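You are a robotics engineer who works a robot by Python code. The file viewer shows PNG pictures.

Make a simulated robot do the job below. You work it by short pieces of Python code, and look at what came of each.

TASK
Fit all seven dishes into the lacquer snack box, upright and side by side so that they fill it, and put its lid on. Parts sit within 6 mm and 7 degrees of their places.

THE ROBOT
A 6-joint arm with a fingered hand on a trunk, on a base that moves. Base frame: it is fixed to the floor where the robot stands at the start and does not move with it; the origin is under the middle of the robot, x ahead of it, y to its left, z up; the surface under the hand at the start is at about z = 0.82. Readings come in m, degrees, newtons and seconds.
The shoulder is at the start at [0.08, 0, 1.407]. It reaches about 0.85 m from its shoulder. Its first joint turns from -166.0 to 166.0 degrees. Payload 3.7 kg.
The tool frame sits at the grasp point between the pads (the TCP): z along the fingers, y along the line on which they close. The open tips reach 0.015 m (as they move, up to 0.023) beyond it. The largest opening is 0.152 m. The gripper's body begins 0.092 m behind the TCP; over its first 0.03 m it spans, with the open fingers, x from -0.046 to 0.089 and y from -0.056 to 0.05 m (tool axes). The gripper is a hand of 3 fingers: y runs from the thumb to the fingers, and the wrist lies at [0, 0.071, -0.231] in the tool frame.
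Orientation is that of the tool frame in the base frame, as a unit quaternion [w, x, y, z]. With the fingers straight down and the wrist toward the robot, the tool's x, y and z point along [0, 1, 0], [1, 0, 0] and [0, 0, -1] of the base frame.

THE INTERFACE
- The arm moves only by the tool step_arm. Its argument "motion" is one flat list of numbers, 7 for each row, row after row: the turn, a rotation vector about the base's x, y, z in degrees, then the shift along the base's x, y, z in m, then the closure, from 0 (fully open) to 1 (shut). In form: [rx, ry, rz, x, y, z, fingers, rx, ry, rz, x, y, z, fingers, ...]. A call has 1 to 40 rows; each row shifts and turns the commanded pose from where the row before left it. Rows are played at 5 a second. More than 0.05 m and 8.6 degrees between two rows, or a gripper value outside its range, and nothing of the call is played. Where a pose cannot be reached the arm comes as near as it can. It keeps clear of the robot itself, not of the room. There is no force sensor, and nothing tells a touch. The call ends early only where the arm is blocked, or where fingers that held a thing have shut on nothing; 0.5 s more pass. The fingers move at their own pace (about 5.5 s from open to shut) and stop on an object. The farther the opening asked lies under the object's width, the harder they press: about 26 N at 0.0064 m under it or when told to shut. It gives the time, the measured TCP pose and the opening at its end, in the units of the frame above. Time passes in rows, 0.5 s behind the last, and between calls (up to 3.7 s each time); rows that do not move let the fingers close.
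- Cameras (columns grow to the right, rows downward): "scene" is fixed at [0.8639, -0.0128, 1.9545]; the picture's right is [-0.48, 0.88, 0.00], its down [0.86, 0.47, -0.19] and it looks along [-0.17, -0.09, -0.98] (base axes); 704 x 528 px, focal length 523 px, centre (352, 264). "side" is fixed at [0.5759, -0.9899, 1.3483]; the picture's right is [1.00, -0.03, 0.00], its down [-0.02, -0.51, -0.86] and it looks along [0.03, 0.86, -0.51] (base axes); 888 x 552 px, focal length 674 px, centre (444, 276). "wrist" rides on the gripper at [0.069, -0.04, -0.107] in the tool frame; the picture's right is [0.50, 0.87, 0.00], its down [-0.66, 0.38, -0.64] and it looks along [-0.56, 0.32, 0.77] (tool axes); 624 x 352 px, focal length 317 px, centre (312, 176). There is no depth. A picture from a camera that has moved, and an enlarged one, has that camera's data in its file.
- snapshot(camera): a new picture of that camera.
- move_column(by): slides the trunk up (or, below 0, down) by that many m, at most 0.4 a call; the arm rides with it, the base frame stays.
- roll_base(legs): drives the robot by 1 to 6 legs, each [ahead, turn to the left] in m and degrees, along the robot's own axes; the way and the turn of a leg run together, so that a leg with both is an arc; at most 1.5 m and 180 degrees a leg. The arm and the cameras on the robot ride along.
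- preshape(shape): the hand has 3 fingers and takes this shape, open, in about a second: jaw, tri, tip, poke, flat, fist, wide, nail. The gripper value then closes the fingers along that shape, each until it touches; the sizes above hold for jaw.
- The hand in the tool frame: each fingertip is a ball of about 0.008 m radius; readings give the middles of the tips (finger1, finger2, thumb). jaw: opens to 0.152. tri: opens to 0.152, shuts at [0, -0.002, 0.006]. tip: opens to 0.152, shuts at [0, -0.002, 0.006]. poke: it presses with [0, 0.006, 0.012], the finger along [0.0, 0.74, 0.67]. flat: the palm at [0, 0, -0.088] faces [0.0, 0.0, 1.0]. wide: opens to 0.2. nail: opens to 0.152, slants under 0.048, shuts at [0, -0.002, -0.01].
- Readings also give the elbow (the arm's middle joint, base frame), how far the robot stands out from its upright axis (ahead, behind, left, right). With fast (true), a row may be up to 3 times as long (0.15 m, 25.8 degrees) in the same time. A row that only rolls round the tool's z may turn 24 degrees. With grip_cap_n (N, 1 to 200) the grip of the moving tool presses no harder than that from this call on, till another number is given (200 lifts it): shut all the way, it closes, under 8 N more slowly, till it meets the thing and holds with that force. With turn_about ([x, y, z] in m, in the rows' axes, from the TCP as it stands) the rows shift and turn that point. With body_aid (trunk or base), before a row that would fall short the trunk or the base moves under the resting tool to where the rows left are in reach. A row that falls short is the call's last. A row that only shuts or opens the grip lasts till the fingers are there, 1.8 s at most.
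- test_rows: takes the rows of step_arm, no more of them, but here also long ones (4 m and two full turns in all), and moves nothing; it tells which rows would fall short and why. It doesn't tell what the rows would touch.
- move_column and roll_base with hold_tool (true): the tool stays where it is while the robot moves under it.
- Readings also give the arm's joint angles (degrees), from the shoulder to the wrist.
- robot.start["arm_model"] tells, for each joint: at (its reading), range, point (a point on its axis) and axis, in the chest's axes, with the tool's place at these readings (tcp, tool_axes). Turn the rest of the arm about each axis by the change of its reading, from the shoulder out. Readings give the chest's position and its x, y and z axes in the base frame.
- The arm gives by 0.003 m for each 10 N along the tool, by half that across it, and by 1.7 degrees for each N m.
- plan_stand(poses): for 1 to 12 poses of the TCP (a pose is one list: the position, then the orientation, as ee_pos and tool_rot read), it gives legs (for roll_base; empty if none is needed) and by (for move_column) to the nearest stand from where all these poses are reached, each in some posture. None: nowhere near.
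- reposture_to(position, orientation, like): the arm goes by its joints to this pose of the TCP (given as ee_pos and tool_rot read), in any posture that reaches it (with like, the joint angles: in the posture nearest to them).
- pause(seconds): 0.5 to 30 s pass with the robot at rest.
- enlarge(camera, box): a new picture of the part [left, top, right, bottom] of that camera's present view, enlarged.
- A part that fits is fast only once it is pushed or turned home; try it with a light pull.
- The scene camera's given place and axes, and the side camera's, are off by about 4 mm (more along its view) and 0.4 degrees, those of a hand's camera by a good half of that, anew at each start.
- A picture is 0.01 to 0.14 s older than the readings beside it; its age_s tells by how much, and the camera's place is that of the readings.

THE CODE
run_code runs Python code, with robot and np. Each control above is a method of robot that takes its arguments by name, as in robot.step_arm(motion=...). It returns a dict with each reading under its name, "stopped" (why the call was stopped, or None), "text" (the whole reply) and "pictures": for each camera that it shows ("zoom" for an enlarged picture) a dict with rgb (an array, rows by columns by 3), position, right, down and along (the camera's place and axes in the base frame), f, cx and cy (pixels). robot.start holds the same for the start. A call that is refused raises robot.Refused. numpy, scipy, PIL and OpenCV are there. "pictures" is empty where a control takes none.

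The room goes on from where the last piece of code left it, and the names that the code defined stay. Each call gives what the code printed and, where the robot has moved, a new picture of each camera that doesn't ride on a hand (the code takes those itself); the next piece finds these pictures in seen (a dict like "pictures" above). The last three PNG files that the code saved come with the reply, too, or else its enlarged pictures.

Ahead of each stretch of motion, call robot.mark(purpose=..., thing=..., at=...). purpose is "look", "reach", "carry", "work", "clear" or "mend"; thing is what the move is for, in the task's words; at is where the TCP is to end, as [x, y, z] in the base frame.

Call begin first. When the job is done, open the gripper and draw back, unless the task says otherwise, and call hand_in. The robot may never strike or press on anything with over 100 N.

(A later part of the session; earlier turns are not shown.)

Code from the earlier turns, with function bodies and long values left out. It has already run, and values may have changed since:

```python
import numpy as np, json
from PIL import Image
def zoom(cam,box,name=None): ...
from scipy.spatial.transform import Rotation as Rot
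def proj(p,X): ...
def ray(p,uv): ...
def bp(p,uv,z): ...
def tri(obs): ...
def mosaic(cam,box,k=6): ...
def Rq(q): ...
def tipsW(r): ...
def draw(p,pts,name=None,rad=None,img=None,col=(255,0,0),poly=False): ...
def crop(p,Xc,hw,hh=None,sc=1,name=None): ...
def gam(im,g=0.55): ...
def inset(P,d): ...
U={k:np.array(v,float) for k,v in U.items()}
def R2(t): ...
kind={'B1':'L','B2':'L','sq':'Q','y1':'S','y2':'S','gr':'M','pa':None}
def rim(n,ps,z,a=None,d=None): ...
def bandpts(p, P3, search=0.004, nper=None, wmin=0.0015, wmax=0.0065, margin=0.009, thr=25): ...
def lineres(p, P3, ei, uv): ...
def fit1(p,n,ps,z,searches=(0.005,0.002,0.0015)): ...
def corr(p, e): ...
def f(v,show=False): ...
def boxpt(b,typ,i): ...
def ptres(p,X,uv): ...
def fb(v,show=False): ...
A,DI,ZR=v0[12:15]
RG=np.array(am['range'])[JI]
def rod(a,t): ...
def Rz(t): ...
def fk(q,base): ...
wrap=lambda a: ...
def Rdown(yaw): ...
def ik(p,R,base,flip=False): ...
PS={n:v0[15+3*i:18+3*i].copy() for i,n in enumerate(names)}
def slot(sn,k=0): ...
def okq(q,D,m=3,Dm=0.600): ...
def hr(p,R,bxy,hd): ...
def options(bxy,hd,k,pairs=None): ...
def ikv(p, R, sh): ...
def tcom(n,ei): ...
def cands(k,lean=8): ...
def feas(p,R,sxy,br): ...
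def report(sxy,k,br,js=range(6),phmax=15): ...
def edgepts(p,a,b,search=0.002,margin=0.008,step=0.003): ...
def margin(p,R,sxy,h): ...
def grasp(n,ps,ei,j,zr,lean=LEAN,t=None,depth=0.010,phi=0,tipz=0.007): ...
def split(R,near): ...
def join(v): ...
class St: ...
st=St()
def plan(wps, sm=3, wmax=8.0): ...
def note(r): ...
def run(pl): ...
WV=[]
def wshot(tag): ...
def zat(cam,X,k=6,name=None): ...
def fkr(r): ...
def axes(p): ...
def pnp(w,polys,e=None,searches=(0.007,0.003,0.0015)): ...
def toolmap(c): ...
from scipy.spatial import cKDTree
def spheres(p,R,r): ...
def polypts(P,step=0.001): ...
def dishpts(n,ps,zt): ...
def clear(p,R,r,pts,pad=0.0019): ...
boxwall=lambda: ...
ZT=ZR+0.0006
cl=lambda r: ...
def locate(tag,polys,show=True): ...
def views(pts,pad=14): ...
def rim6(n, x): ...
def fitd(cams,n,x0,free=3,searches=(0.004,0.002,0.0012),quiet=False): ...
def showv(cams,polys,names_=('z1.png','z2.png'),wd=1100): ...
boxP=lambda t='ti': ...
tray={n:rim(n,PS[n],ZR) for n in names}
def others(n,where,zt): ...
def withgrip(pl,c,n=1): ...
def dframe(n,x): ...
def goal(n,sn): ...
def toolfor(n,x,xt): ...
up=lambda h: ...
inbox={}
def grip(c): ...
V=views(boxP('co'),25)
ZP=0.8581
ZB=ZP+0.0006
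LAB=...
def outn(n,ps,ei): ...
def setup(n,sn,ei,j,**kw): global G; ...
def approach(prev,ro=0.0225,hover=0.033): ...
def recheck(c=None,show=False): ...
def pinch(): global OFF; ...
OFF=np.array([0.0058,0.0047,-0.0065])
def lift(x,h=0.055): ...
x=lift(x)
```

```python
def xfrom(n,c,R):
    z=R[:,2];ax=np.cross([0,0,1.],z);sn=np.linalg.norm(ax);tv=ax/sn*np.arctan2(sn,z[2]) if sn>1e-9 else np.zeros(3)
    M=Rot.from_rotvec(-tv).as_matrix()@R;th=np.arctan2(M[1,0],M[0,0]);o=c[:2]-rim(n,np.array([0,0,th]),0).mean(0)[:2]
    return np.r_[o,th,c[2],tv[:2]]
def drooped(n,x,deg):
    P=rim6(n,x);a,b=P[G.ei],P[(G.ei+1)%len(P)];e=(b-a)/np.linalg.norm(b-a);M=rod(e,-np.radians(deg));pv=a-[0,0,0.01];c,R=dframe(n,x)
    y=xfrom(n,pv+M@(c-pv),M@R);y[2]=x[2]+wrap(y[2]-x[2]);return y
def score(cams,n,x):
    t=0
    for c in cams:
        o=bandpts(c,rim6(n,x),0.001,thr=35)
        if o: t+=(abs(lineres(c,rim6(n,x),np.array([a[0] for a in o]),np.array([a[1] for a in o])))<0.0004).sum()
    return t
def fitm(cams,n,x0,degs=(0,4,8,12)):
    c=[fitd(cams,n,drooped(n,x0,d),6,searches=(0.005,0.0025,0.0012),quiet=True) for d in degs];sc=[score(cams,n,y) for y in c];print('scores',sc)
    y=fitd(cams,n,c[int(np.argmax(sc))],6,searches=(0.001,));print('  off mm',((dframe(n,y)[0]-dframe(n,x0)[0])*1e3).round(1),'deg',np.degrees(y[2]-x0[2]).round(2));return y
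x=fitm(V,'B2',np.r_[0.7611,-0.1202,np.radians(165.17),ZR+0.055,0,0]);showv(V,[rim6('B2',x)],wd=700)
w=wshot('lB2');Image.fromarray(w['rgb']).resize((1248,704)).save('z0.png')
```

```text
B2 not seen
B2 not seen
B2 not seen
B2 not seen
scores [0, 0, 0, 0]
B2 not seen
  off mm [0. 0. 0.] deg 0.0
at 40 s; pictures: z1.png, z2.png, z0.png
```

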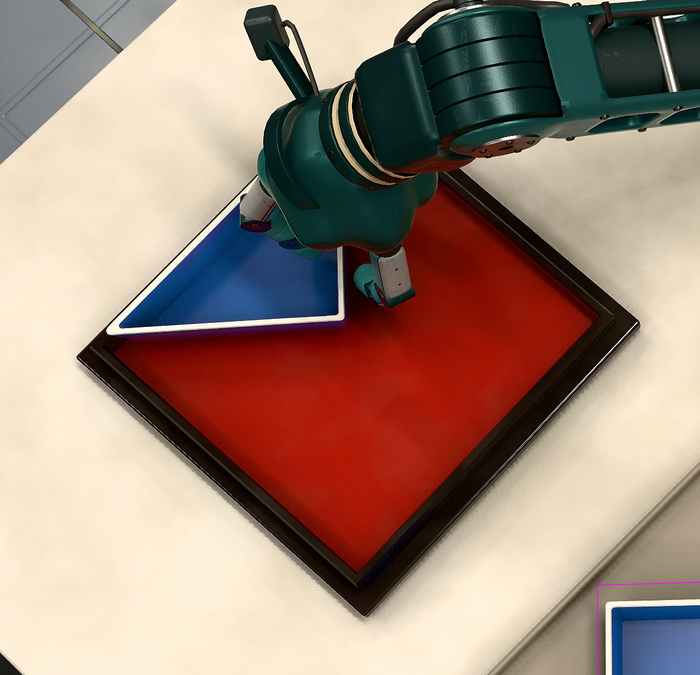

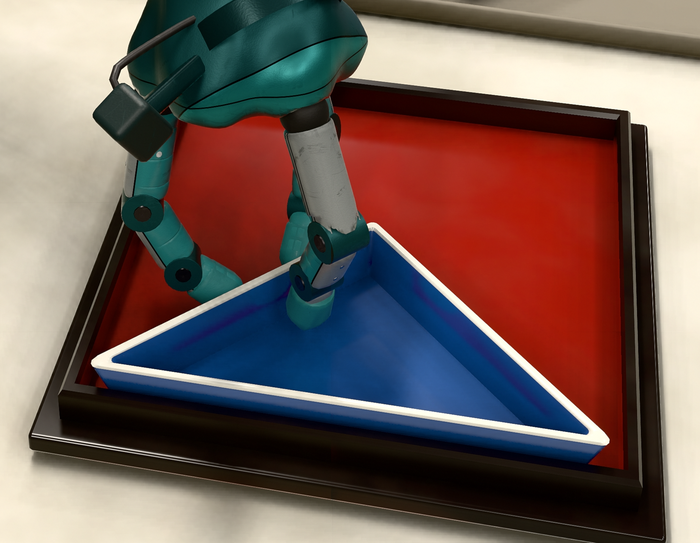

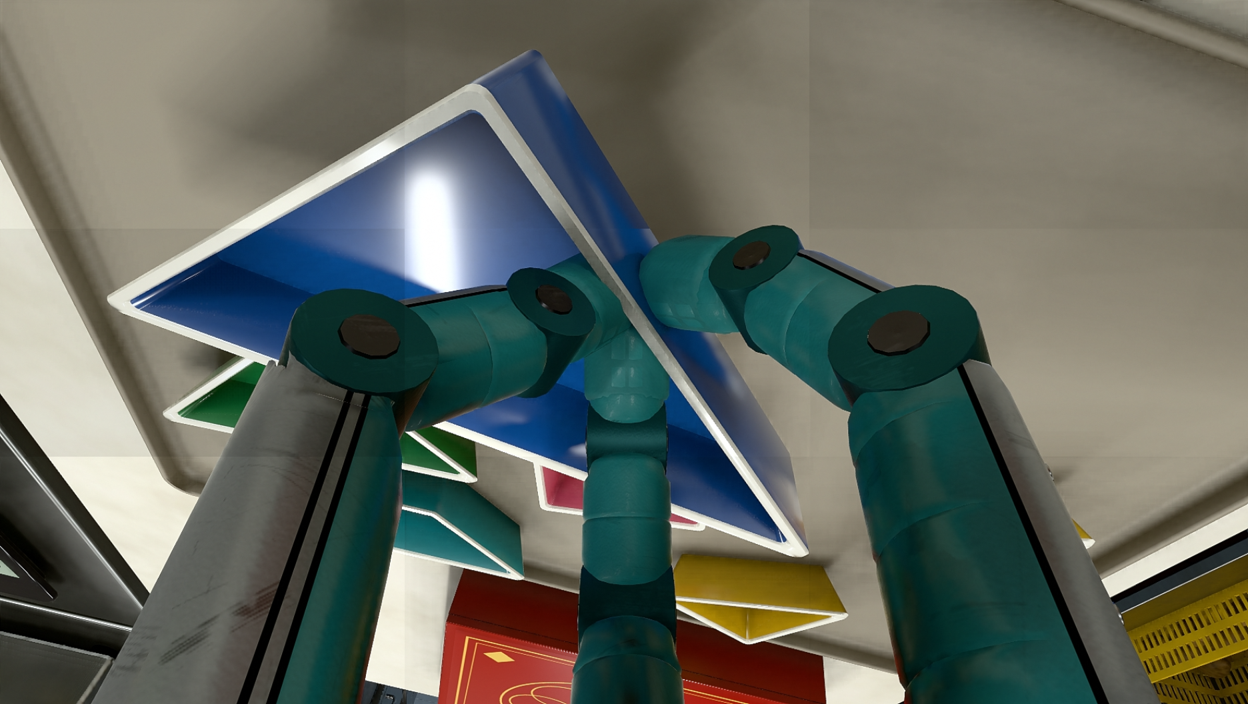

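```python
x0=np.r_[0.7611,-0.1202,np.radians(165.17),ZR+0.055,0,0]
V=views(rim6('B2',x0),30);x=fitm(V,'B2',x0);showv(V,[rim6('B2',x)],wd=700)
def carryplan(x,h=0.036,extra=0.016):
    ph,Rh=toolfor(G.n,x,G.xt+up(h))
    s0,s1=split(st.R,2),split(Rh,2);c0,R0=dframe(G.n,x)
    # level the dish early, then turn it about the upright while it travels
    dth=s1[2]-s0[2];wps=[];c1=dframe(G.n,G.xt+up(h+extra))[0];th1=x[2]+dth+wrap(G.xt[2]-x[2]-dth)
    for t in (0.25,0.5,0.75,1.0):
        cc=c0+(c1-c0)*t;cc[2]=c1[2];xx=xfrom(G.n,cc,Rz(x[2]+(th1-x[2])*t));wps.append((*toolfor(G.n,x,xx),None,0.032))
    return plan(wps+[(ph,Rh,None,0.012)],wmax=7)
pl=carryplan(x);print(pl['ok']);print(pl['Q'].round(2));print(ik(*toolfor('B2',x,G.xt),st.B))
```

```text
scores [np.int64(134), np.int64(219), np.int64(219), np.int64(219)]
B2 [ 0.7634 -0.1179  0.8983] deg [164.95  -3.33   6.81] moved mm [-0. -0.  0.] -0.0 inliers/edge [103  33  84] of 223
  off mm [ 2.2  2.3 -4.8] deg -0.22
True
[[ -22.96   28.13  105.21  -11.42  -88.82 -156.58    0.43]
 [ -22.35   27.55  106.07  -13.03  -88.57 -154.52    0.42]
 [ -21.31   26.68  107.32  -15.55  -88.18 -151.05    0.42]
 [ -19.95   25.81  108.47  -18.51  -87.82 -146.62    0.41]
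 [ -18.73   25.56  108.64  -21.74  -87.98 -142.24    0.41]
 [ -17.71   25.97  107.79  -25.31  -88.66 -137.98    0.42]
 [ -16.88   26.95  105.95  -29.23  -89.73 -133.83    0.42]
 [ -16.02   28.26  103.48  -33.04  -90.91 -129.63    0.43]
 [ -15.08   29.9   100.39  -36.6   -92.14 -125.32    0.44]
 [ -14.09   31.86   96.64  -39.91  -93.4  -120.86    0.46]
 [ -13.02   34.12   92.24  -42.92  -94.66 -116.17    0.47]
 [ -11.85   36.76   87.06  -45.54  -95.9  -111.22    0.49]
 [ -10.59   39.83   80.95  -47.76  -97.07 -105.91    0.51]
 [  -9.33   43.2    73.99  -49.49  -97.99 -100.26    0.53]
 [  -8.43   45.65   68.07  -50.42  -98.15  -95.41    0.54]
 [  -7.95   46.95   64.22  -50.78  -97.84  -92.2     0.55]
 [  -7.85   47.04   62.95  -50.77  -97.35  -91.03    0.55]
 [  -7.85   46.94   62.69  -50.73  -97.13  -90.76    0.55]]
(array([ -7.84992211,  45.68691011,  57.34549264, -50.28631478, -92.92221395, -85.64430376]), np.float64(0.5639483803671164))
at 40 s; pictures: z1.png, z2.png
```

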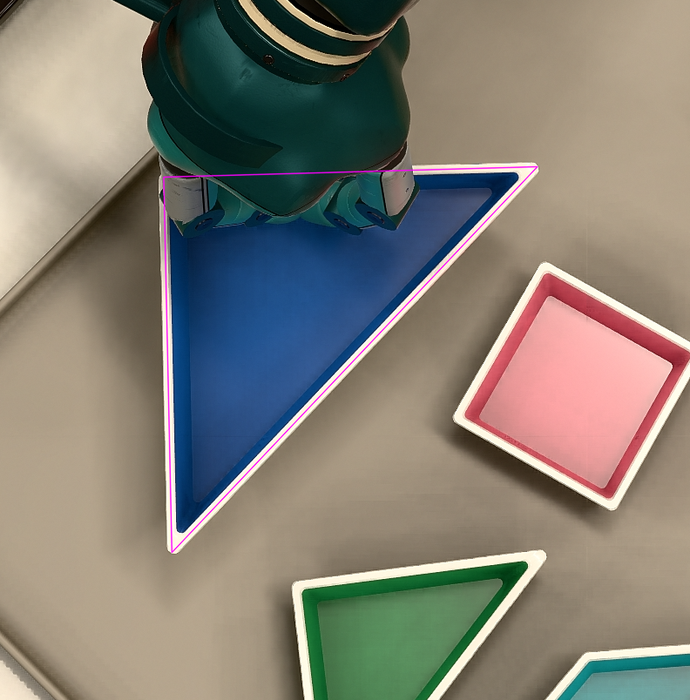

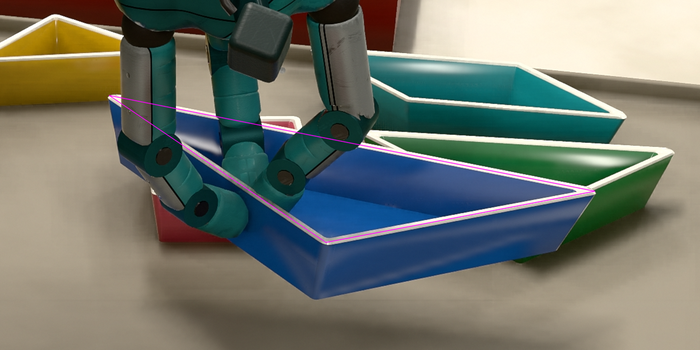

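```python
def hover(h=0.036,degs=(0,4)):
    global V
    V=views(np.vstack([boxP('co'),rim6(G.n,G.xt+up(h))]));x=fitm(V,G.n,G.xt+up(h),degs)
    showv(V,[rim6(G.n,x),boxP()]+list(inbox.values()),wd=900);return x
r=run(pl);x=hover()
```

```text
rows 18 q min [ -22.96   25.56   62.69  -50.78  -98.15 -156.58    0.41] max [ -7.85   47.037 108.64  -11.421 -87.822 -90.76    0.553]
t 44.0 stopped None pos [0.7039, -0.4326, 0.8957] err mm [ 1.4 -0.2 -0.4] deg [-0.26 -0.06  0.28] gap 0.0037 q [-7.9, 46.9, 0.0, 62.9, -50.8, -96.9, -90.9] B [ 0.1381 -0.0788  1.2579 -0.5131]
scores [np.int64(218), np.int64(218)]
B2 [ 0.7639 -0.4751  0.8943] deg [77.28  0.19  0.25] moved mm [ 0. -0. -0.] -0.0 inliers/edge [123  27  70] of 221
  off mm [-2.2  1.1  0.2] deg 0.18
at 44 s; pictures: scene, side, z1.png, z2.png
```

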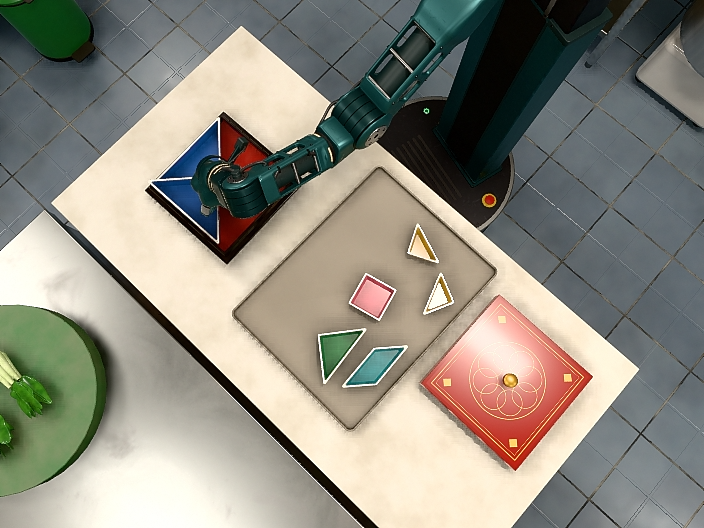

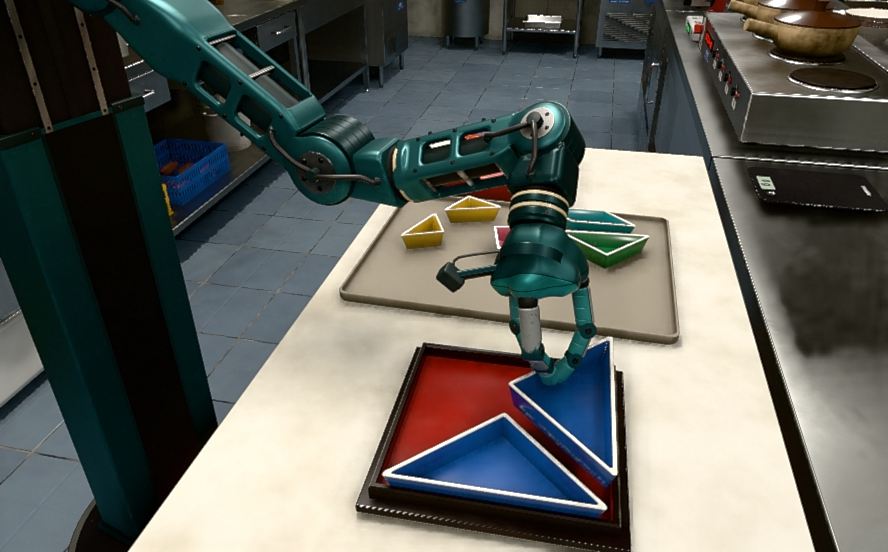

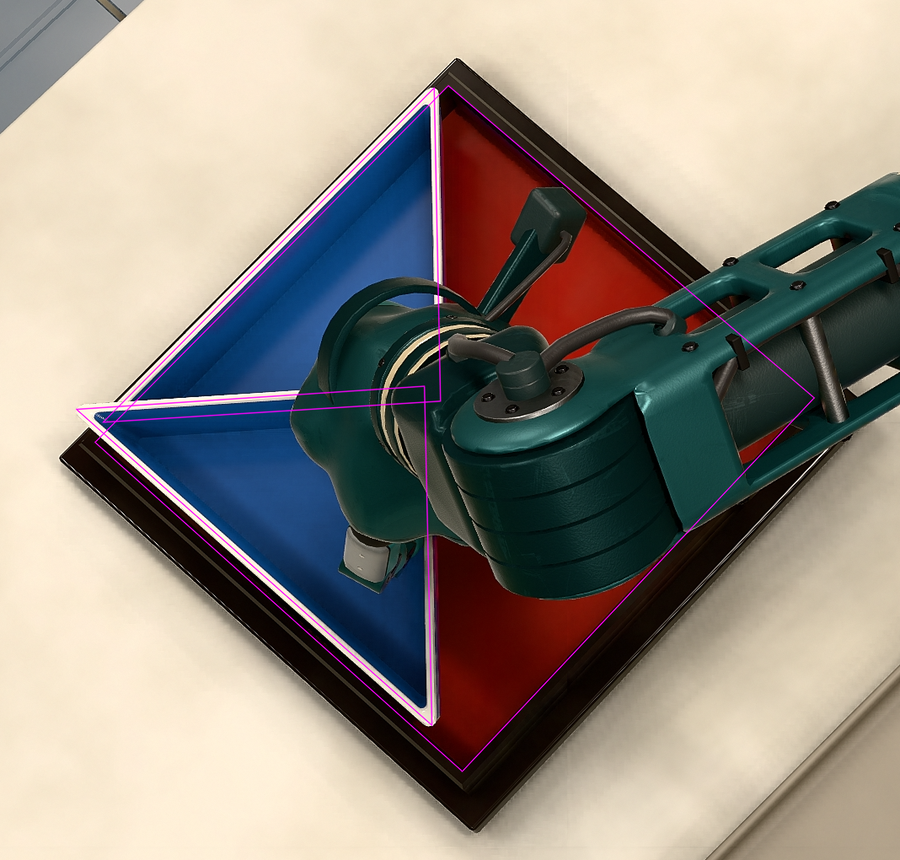

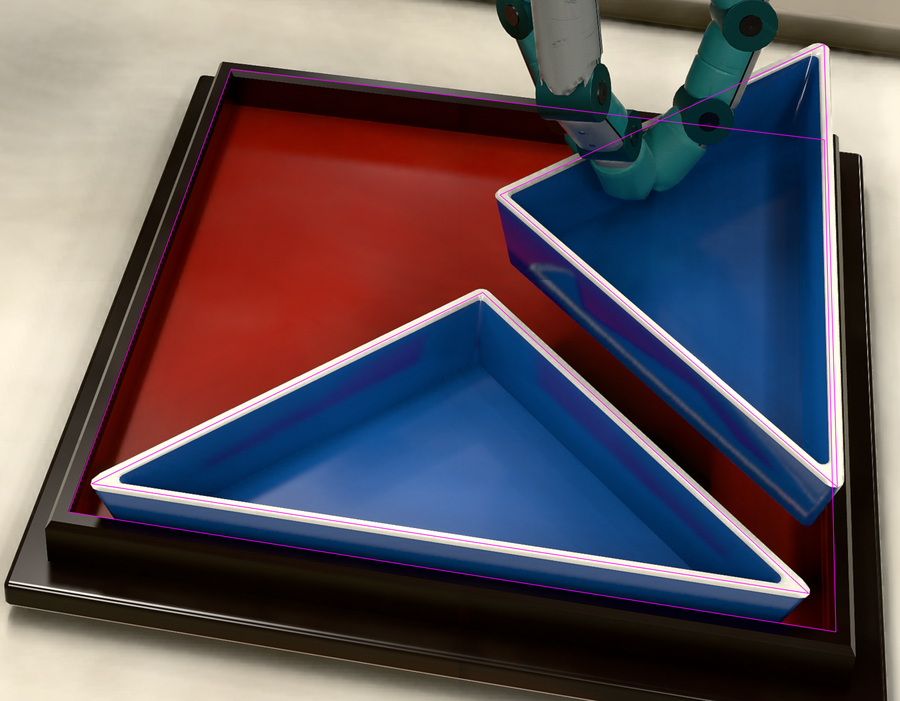

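```python
def lower(x,dz=0.0004,ro=0.0225,tol=0.0019,mid=0.018):
    global V
    n=G.n;r=run(plan([(*toolfor(n,x,G.xt+up(mid)),None,0.009),(*toolfor(n,x,G.xt+up(dz)),None,0.006)],sm=2))
    V=views(boxP('co'),25);x=fitm(V,n,G.xt,(0,));d=dframe(n,x)[0]-dframe(n,G.xt)[0]
    if np.abs(d[:2]).max()<tol and d[2]<dz+0.0012:
        robot.mark(purpose='clear',thing=LAB[n],at=(st.p-st.R[:,2]*0.032).tolist());r=grip(cl(ro));print(r['fingertips'])
        V=views(boxP('co'),25);x=fitm(V,n,G.xt,(0,));PS[n]=x[:3];inbox[n]=rim(n,PS[n],ZP)
    else: print('STILL HELD')
    showv(V,[rim6(n,x),boxP()]+list(inbox.values()),wd=800);return x
x=lower(x)
```

```text
rows 7 q min [ -7.91  46.07  56.47 -50.72 -96.88 -90.38   0.55] max [ -7.881  46.841  62.381 -50.39  -92.586 -84.895   0.566]
t 45.8 stopped None pos [0.7063, -0.4324, 0.8584] err mm [ 1.4  1.1 -1.6] deg [-0.39  0.08 -0.17] gap 0.0041 q [-8.3, 46.1, 0.0, 56.3, -50.7, -92.7, -84.5] B [ 0.1379 -0.0787  1.258  -0.5131]
scores [np.int64(230)]
B2 [ 0.7652 -0.4745  0.8581] deg [76.73  0.1  -0.05] moved mm [-0.  0.  0.] -0.0 inliers/edge [128  31  71] of 233
  off mm [-0.8  2.  -0. ] deg -0.36
STILL HELD
at 46 s; pictures: scene, side, z1.png, z2.png
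```

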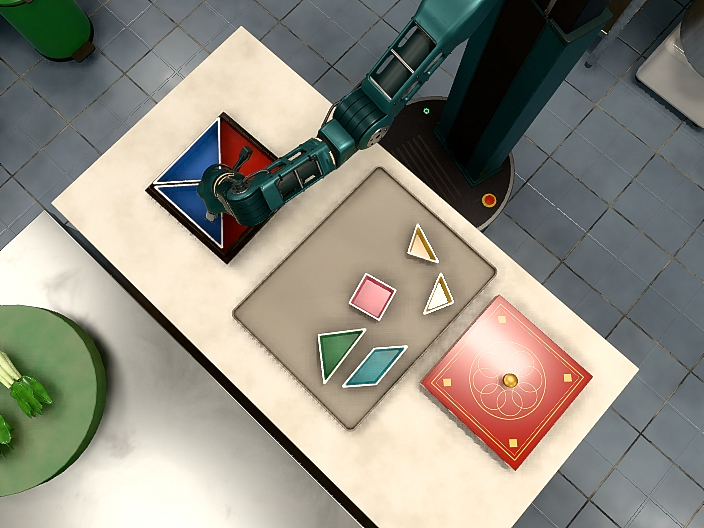

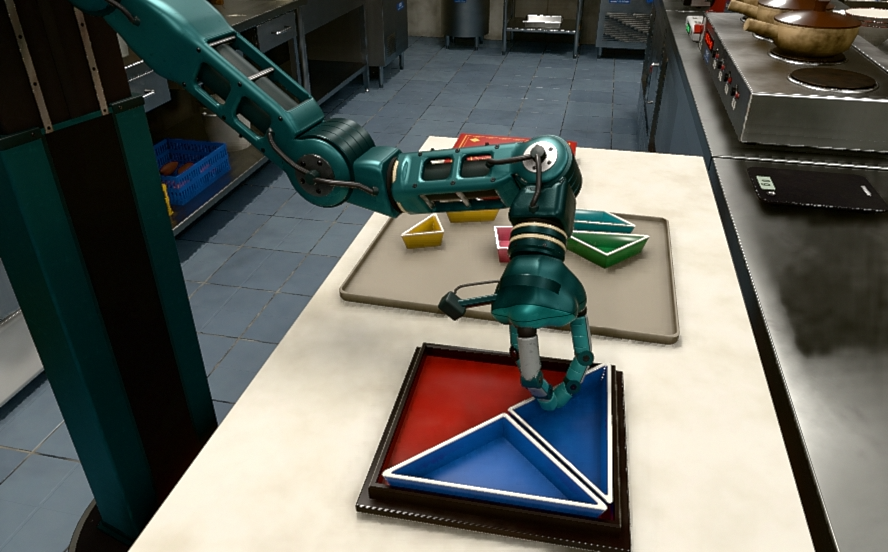

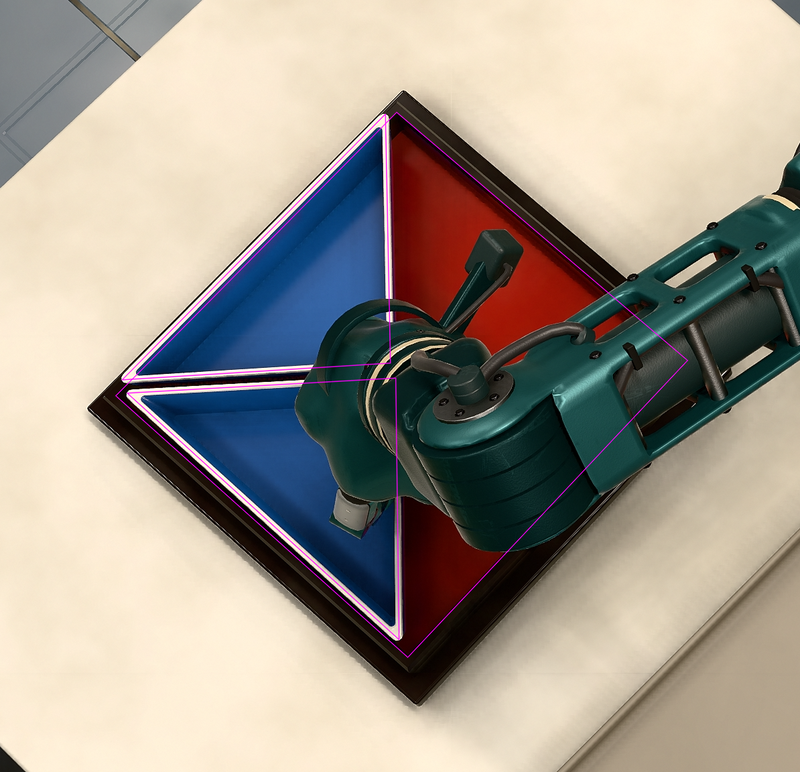

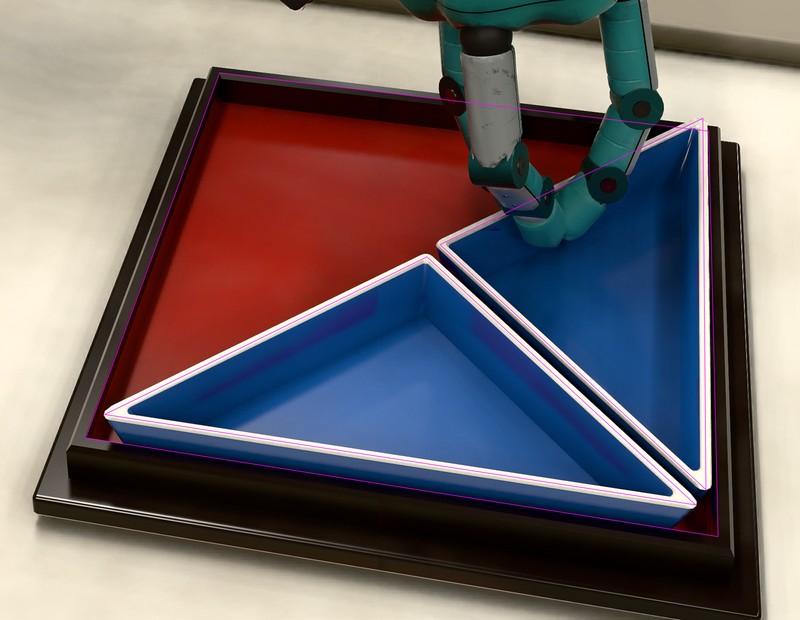

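```python
def release(ro=0.0225):
    global V
    n=G.n;robot.mark(purpose='clear',thing=LAB[n],at=(st.p-st.R[:,2]*0.032).tolist());r=grip(cl(ro));print(r['fingertips'])
    V=views(boxP('co'),25);x=fitm(V,n,G.xt,(0,));PS[n]=x[:3];inbox[n]=rim(n,PS[n],ZP);return x
r=run(plan([(*toolfor('B2',x,G.xt+up(0.0006)),None,0.003)],sm=1))
V=views(boxP('co'),25);x=fitm(V,'B2',G.xt,(0,))
if np.abs(dframe('B2',x)[0]-dframe('B2',G.xt)[0]).max()<0.0018: x=release()
setup('sq','Q1',1,0)
```

```text
rows 2 q min [ -7.82  46.21  56.07 -50.39 -92.29 -85.12   0.57] max [ -7.734  46.295  56.206 -50.389 -92.052 -84.98    0.566]
t 46.6 stopped None pos [0.7056, -0.435, 0.8611] err mm [0.1 0.6 0.5] deg [-0.07  0.16 -0.03] gap 0.0041 q [-7.9, 46.2, 0.0, 56.4, -50.4, -92.3, -85.4] B [ 0.138  -0.0788  1.2579 -0.5131]
scores [np.int64(232)]
B2 [ 0.7656 -0.4769  0.8588] deg [77.16  0.3   0.27] moved mm [-0.  0. -0.] 0.0 inliers/edge [128  33  71] of 233
  off mm [-0.4 -0.7  0.7] deg 0.07
t 47.8 stopped None pos [0.705, -0.4345, 0.8603] err mm [-0.5  1.1 -0.3] deg [-0.11  0.06  0.1 ] gap 0.0296 q [-8.0, 46.1, 0.0, 56.6, -50.6, -92.3, -85.3] B [ 0.1377 -0.0785  1.2579 -0.5131]
[[0.0193, 0.0122, 0.0066], [-0.0208, 0.0117, 0.006], [-0.0005, -0.0229, 0.0061]]
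scores [np.int64(240)]
B2 [ 0.7654 -0.4758  0.858 ] deg [77.39  0.2  -0.01] moved mm [ 0.  0. -0.] 0.0 inliers/edge [128  42  71] of 244
  off mm [-0.6  0.3 -0.1] deg 0.29
0.0125 own [ 0.3  0.3 -1.7] tray [68.  51.  72.4] box [77.6 77.5 48.9] wall [22.2  1.  28. ]
0.019 own [3.5 3.5 4.8] tray [68.7 49.3 69.3] box [80.8 80.7 44.8] wall [23.8 -3.4 32.6]
0.0225 own [5.3 5.3 8.3] tray [69.1 48.5 67.2] box [82.6 82.4 42.2] wall [24.7 -5.  35.1]
[ -41.2   17.7  107.5  -10.2  -76.7 -169. ] 0.418
[ -41.2   22.3  112.8  -10.   -86.4 -170.7] 0.398
[  -6.6   24.4   98.9  -26.3  -80.6 -150.9] 0.449
[  -6.6   28.6  103.9  -25.9  -88.8 -154.9] 0.432
at 48 s; pictures: scene, side, 373_zoom.png, 374_zoom.png, 375_zoom.png
```

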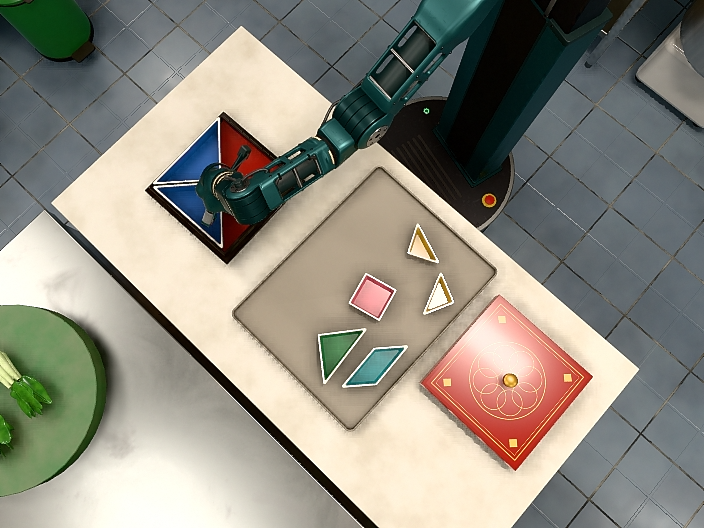

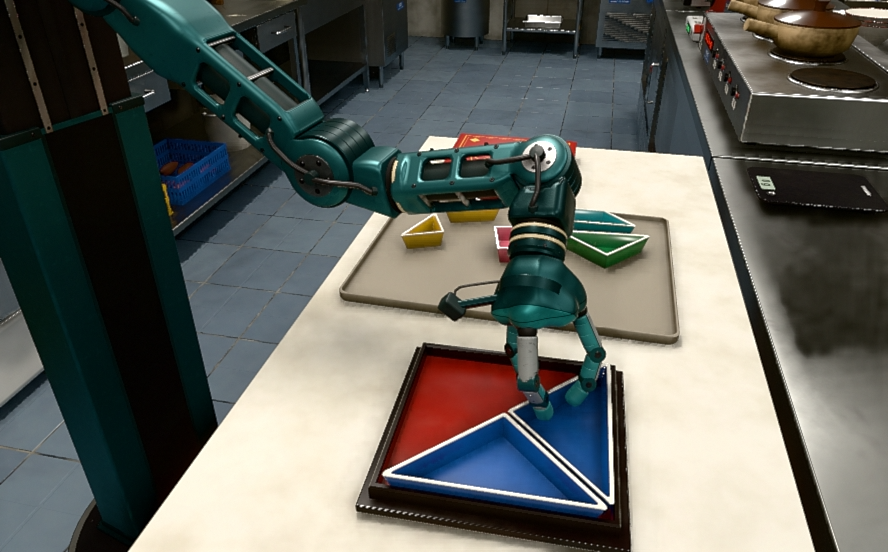

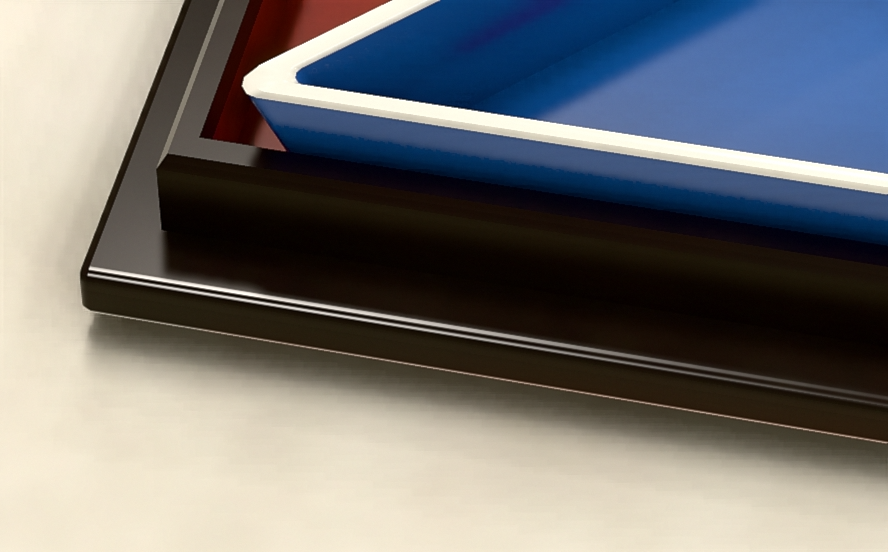

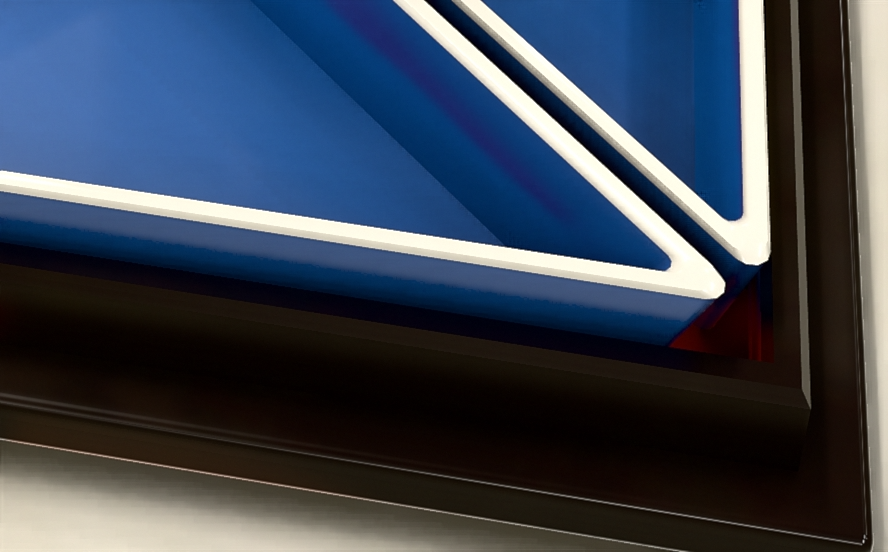

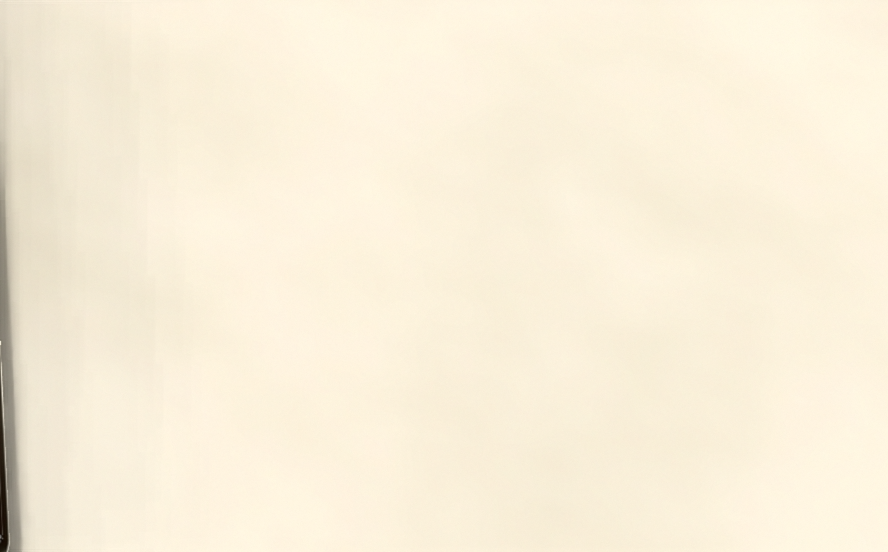

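```python
def jm(p,R,B=None,dzs=(0,0.052)):
    B=st.B if B is None else B;m=99
    for dz in dzs:
        q,D=ik(p-OFF+[0,0,dz],R,B)
        if q is None or q[5]>30: return -99
        m=min(m,(q-RG[:,0]).min(),(RG[:,1]-q).min(),(0.605-D)*500)
    return m
def search(n,sns,depth=0.008,B1=None,B2=None,dts=(0,-0.1,0.1),phs=(0,-5,5,-10,10),ro=0.0215,top=14,minj=1.5):
    res=[];TB=cKDTree(others(n,inbox,ZB));TW=cKDTree(boxwall());TT=cKDTree(others(n,tray,ZT)) if len(tray)>1 else None;TO=cKDTree(dishpts(n,PS[n],ZT))
    def cc(T,S,pad): return (T.query(S[...,:3])[0]-S[...,3]-pad).min()*1e3 if T else 99
    for sn in sns:
        for ei in range(len(U[kind[n]])):
            for j in range(6):
                for ph in phs:
                    for dt in dts:
                        kw=dict(t=tcom(n,ei)+dt,depth=depth,phi=ph,tipz=0.0055)
                        g1=grasp(n,PS[n],ei,j,ZT,**kw);m1=jm(*g1,B1)
                        if m1<minj: continue
                        g2=grasp(n,goal(n,sn)[:3],ei,j,ZB,lean=11,**kw);m2=jm(*g2,B2)
                        if m2<minj: continue
                        S1=spheres(*g1,ro);S2=spheres(*g2,ro);cs=[cc(TO,S1,.0019),cc(TT,S1,.0019),cc(TB,S2,.0019),cc(TW,S2,0)]
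                        res.append((min(min(cs),3.5)+min(m1,m2,5)*0.3-abs(ph)*0.05-abs(dt)*5,sn,ei,j,ph,round(kw['t'],2),np.round([m1,m2],1).tolist(),np.round(cs,1).tolist()))
    res.sort(reverse=True)
    for x in res[:top]: print(round(x[0],2),*x[1:])
search('sq',['Q0','Q1','Q2','Q3'])
```

```text
5.0 Q1 2 4 0 0.5 [19.5, 15.2] [3.8, 60.7, 5.9, 37.5]
4.75 Q1 2 4 5 0.5 [22.4, 17.7] [3.8, 62.0, 8.2, 35.0]
4.67 Q1 2 4 -5 0.5 [17.2, 13.3] [3.8, 59.2, 3.4, 39.5]
4.5 Q1 2 4 10 0.5 [25.9, 20.6] [3.8, 63.0, 10.2, 32.0]
4.5 Q1 2 4 0 0.4 [18.5, 14.2] [3.8, 67.4, 12.5, 33.0]
4.25 Q1 2 4 5 0.4 [21.4, 16.7] [3.8, 68.7, 15.0, 30.6]
4.25 Q1 2 4 -5 0.4 [16.1, 12.2] [3.8, 65.9, 9.1, 35.0]
4.0 Q1 2 4 10 0.4 [25.0, 19.7] [3.8, 69.7, 17.2, 27.8]
4.0 Q1 2 4 -10 0.4 [14.3, 10.8] [3.8, 64.4, 5.6, 37.3]
3.71 Q1 2 4 10 0.6 [26.8, 21.5] [3.8, 56.5, 3.2, 36.1]
2.3 Q1 2 4 5 0.6 [23.3, 18.6] [3.8, 55.4, 1.6, 39.2]
2.12 Q1 0 1 5 0.5 [18.2, 8.0] [0.9, 26.9, 6.0, 4.0]
1.61 Q1 2 4 -10 0.5 [15.5, 12.0] [3.8, 57.8, 0.6, 41.7]
1.42 Q1 1 5 -5 0.5 [8.3, 2.7] [0.9, 37.4, 48.9, 4.0]
at 48 s; pictures: none, as the robot has not moved
```

```python
def ready():
    global OFF
    old=PS[G.n].copy();recheck();V=views(tray[G.n]);sc=score(V,G.n,np.r_[old,ZR,0,0])
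    c,p_,R_=locate('pre'+G.n,{**tray,**inbox});d=p_-st.p-OFF;sw=score([c],G.n,np.r_[old,ZR,0,0]);print('score',sc,sw,'offset change',(d*1e3).round(1))
    ok=np.abs(PS[G.n]-old)[:2].max()<0.0008 and sc>35 and np.abs(d).max()<0.003
    if ok: OFF=OFF+0.5*d
    return ok
setup('sq','Q1',2,4,t=0.46,depth=0.0085)
r=approach('B2')
if ready(): x=pinch()
```

```text
0.0125 own [ 0.3 -1.7  0.3] tray [94.4 66.6 73.1] box [47.2 33.3 15.3] wall [42.2 57.3 74.8]
0.019 own [3.5 4.8 3.5] tray [100.9  64.3  70.9] box [52.9 33.3 10.7] wall [37.4 53.7 76.5]
0.0225 own [5.3 8.3 5.3] tray [104.4  63.2  69.6] box [55.9 33.3  7.8] wall [34.4 51.8 77.3]
[ -33.3   30.6   90.   -14.   -87.1 -145.2] 0.479
[ -33.3   34.5   94.8  -14.   -95.5 -147.3] 0.463
[   3.8   33.6   86.7  -23.9  -92.3 -129.4] 0.49
[   3.8   37.5   91.2  -24.3 -100.  -132.8] 0.475
rows 17 q min [ -32.52   32.9    56.61  -50.66 -100.23 -147.29    0.46] max [ -7.767  46.275  94.739 -13.498 -92.409 -85.501   0.565]
t 51.6 stopped None pos [0.7157, -0.0917, 0.8825] err mm [ 1.2 -0.2 -1.7] deg [-0.25  0.16 -0.  ] gap 0.0297 q [-32.7, 32.9, 0.0, 93.3, -13.8, -92.5, -147.4] B [ 0.1378 -0.0784  1.2579 -0.5131]
sq [ 0.7252 -0.0015  0.8481] deg [178.73   0.     0.  ] moved mm [-0. -0.  0.] 0.08 inliers/edge [29 22 19 24] of 103
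y1 [0.5617 0.0121 0.8481] deg [-125.25    0.      0.  ] moved mm [ 0. -0.  0.] 0.01 inliers/edge [54 34 34] of 122
y2 [0.6576 0.0654 0.8481] deg [4.69 0.   0.  ] moved mm [0. 0. 0.] 0.02 inliers/edge [50 28 34] of 113
gr [ 0.8617 -0.029   0.8481] deg [170.68   0.     0.  ] moved mm [-0.  0.  0.] -0.0 inliers/edge [84 56 56] of 196
pa [ 0.8711 -0.0002  0.8481] deg [-12.32   0.     0.  ] moved mm [ 0. -0.  0.] -0.01 inliers/edge [58 35 44 21] of 160
B1 [ 0.632  -0.5607  0.8581] deg [-12.86   0.     0.  ] moved mm [-0. -0.  0.] -0.0 inliers/edge [128  86  86] of 300
B2 [ 0.7654 -0.4757  0.8581] deg [77.37  0.    0.  ] moved mm [-0.  0.  0.] -0.02 inliers/edge [128  86  86] of 300
presq shift mm [-0.6  0.6 -0. ] turn [-0.08 -0.2  -0.12] n 199 / 209 med 0.075
map-cmd mm [ 5.7  5.2 -6.7] map-read [ 4.5  5.4 -4.9] rot-cmd [-0.32 -0.04 -0.12] tips [[0.0198, 0.0108, 0.0056], [-0.0208, 0.0117, 0.006], [-0.0005, -0.0229, 0.0061]]
score 88 45 offset change [-0.1  0.5 -0.2]
rows 6 q min [ -33.31   30.56   90.05  -13.94  -92.12 -147.14    0.47] max [ -32.579   32.671   93.24   -13.524  -87.116 -145.291    0.479]
t 55.0 stopped None pos [0.7146, -0.0862, 0.8509] err mm [-0.  -0.9 -0.9] deg [-0.09  0.11 -0.01] gap 0.0046 q [-33.4, 30.5, 0.0, 90.0, -14.1, -87.0, -145.4] B [ 0.1377 -0.0784  1.2579 -0.5131]
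sq [ 0.726  -0.0007  0.8487] deg [178.53  -0.97   0.45] moved mm [0.9 0.8 0.6] -0.19 inliers/edge [22 16  2 25] of 66
gsq shift mm [-1.  -0.3 -0.9] turn [-0.15 -0.2  -0.27] n 206 / 214 med 0.064
map-cmd mm [ 5.5  4.4 -7.7] map-read [ 5.6  5.3 -6.9] rot-cmd [-0.24 -0.09 -0.28] tips [[0.0051, 0.0032, 0.0054], [-0.0095, 0.0057, 0.0054], [-0.0001, -0.0072, 0.0036]]
at 55 s; pictures: scene, side, z0.png, z1.png
```

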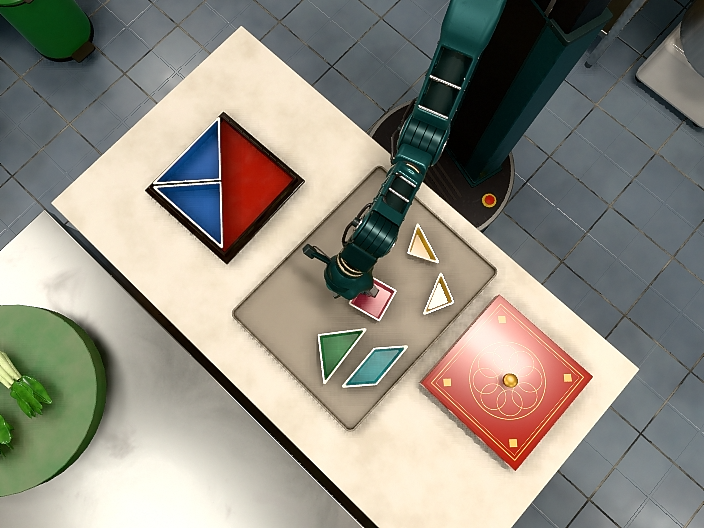

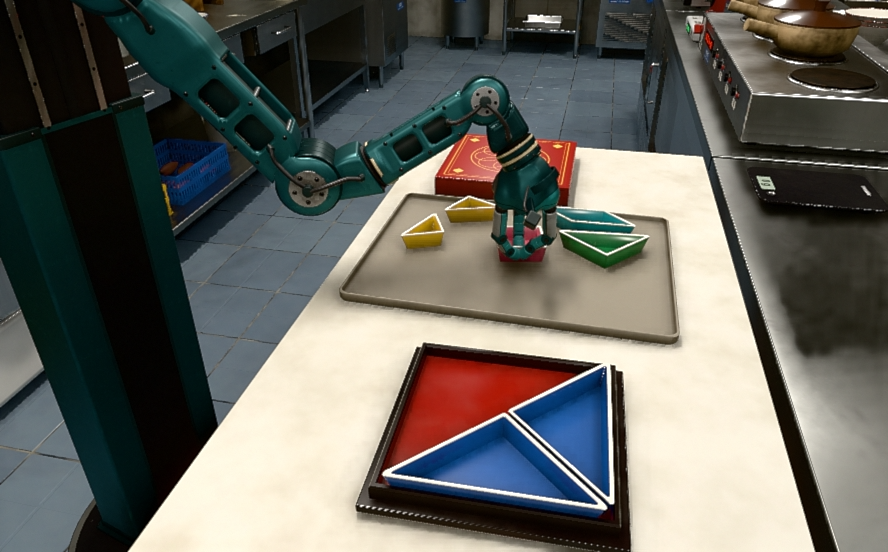

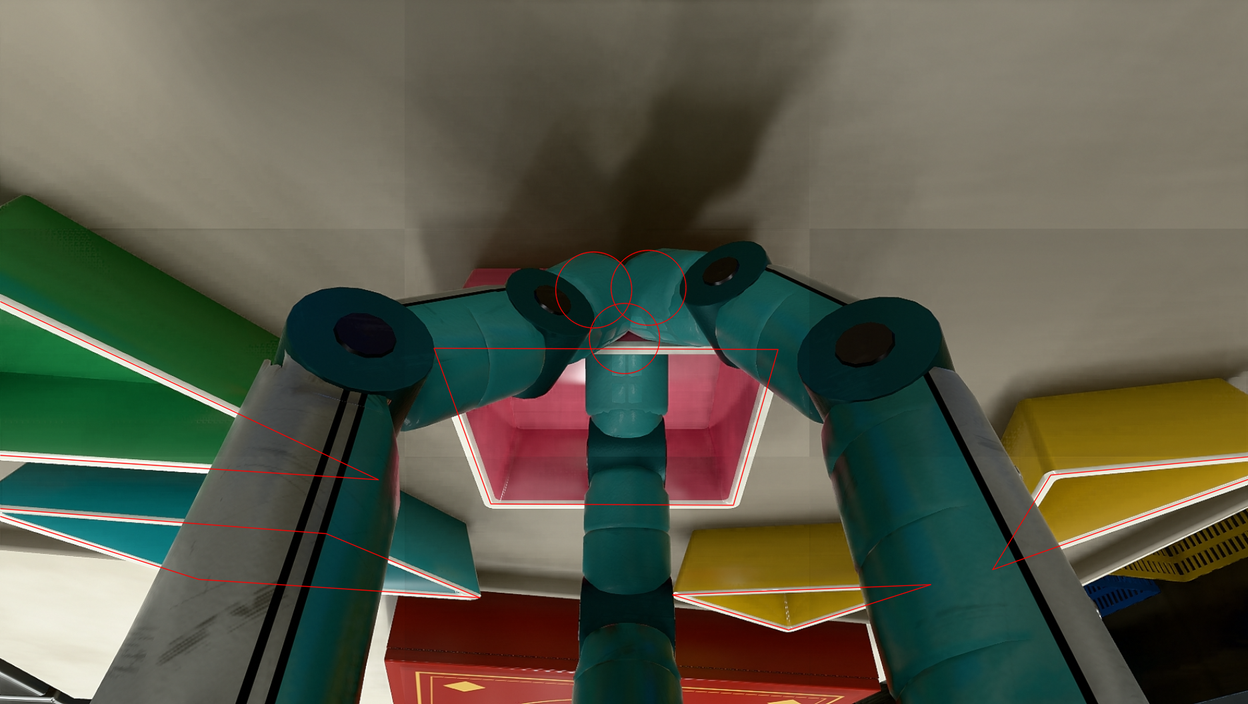

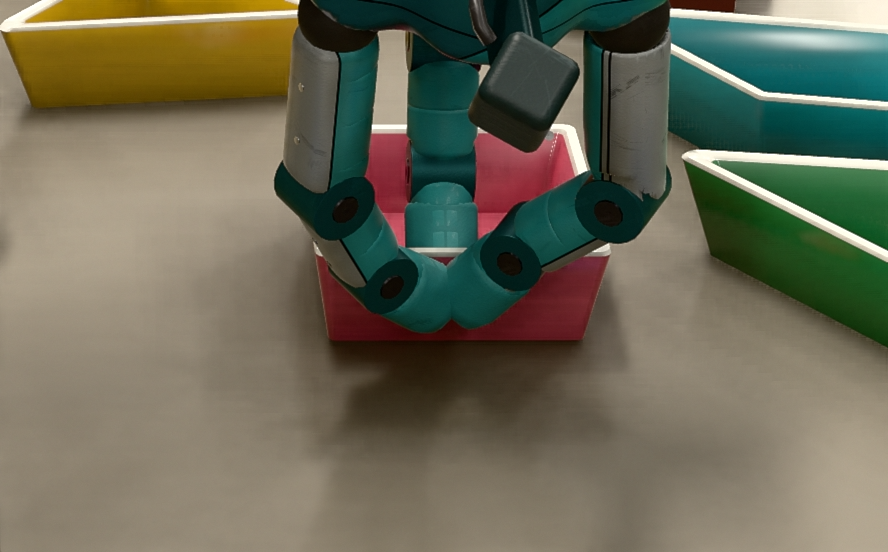

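```python
def liftcarry(x,h=0.037,extra=0.014,go=True):
    n=G.n;x=np.r_[x[:3],ZR,0,0];ph,Rh=toolfor(n,x,G.xt+up(h))
    dth=split(Rh,2)[2]-split(st.R,2)[2];c0=dframe(n,x)[0];c1=dframe(n,G.xt+up(h+extra))[0];th1=x[2]+dth+wrap(G.xt[2]-x[2]-dth)
    wps=[(st.p+[0,0,0.008],st.R,None,0.008),(st.p+[0,0,0.05],st.R,None,0.018)]
    for t in (0.25,0.5,0.75,1.0):
        cc=c0+(c1-c0)*t;cc[2]=c1[2];wps.append((*toolfor(n,x,xfrom(n,cc,Rz(x[2]+(th1-x[2])*t))),None,0.034))
    pl=plan(wps+[(ph,Rh,None,0.012)],wmax=7)
    if not go or not pl['ok']: print(pl['ok'],pl['Q'].round(2));return pl
    robot.mark(purpose='carry',thing=LAB[n],at=(G.pp-OFF).tolist());tray.pop(n,None);return run(pl)
def measure(x0,degs=(0,4),wd=800):
    global V
    V=views(np.vstack([boxP('co'),rim6(G.n,x0)]));cams=list(V)
    try:
        c,p_,R_=locate('h'+G.n,inbox,show=False);w=WV[-1];ne=sum(len(np.unique(o[1])) for o in w['ob'])
        if ne>=5 and np.abs(p_-st.p-OFF).max()<0.0035: cams.append(c)
        else: print('wrist not used',ne)
    except Exception as ex: print('wrist failed',ex);c=WV[-1]
    x=fitm(cams,G.n,x0,degs);Ps=[rim6(G.n,x),boxP()]+list(inbox.values())
    showv(V+[c],[P for P in Ps if ((P-c['position'])@c['along']).min()>0.01 or P is Ps[0]],('z1.png','z2.png','z0.png'),wd=wd);return x
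r=liftcarry(x);x=measure(G.xt+up(0.037))
```

```text
rows 18 q min [ -33.3    30.67   90.18  -24.09 -102.6  -146.75    0.44] max [   3.92    36.614  102.654  -13.917  -87.343 -132.157    0.479]
t 58.9 stopped None pos [0.6274, -0.4222, 0.899] err mm [-0.7 -1.3  0.2] deg [ 0.03 -0.01 -0.02] gap 0.0042 q [4.0, 36.3, 0.0, 90.4, -24.0, -98.0, -132.2] B [ 0.1379 -0.0785  1.2579 -0.5131]
hsq shift mm [-5.  -0.6  2.7] turn [-0.01 -0.11 -0.21] n 78 / 84 med 0.029
map-cmd mm [ 1.1  4.  -3.7] map-read [ 1.8  5.4 -4. ] rot-cmd [ 0.02 -0.12 -0.23] tips [[0.0051, 0.0032, 0.0054], [-0.0095, 0.0057, 0.0054], [-0.0006, -0.006, 0.0036]]
wrist not used 4
scores [np.int64(106), np.int64(106)]
sq [ 0.7028 -0.3792  0.895 ] deg [120.33  -3.1    3.97] moved mm [ 0. -0. -0.] 0.0 inliers/edge [37 19 19 38] of 116
  off mm [-1.2 -1.6 -0.1] deg -1.76
at 59 s; pictures: scene, side, z1.png, z2.png, z0.png
```

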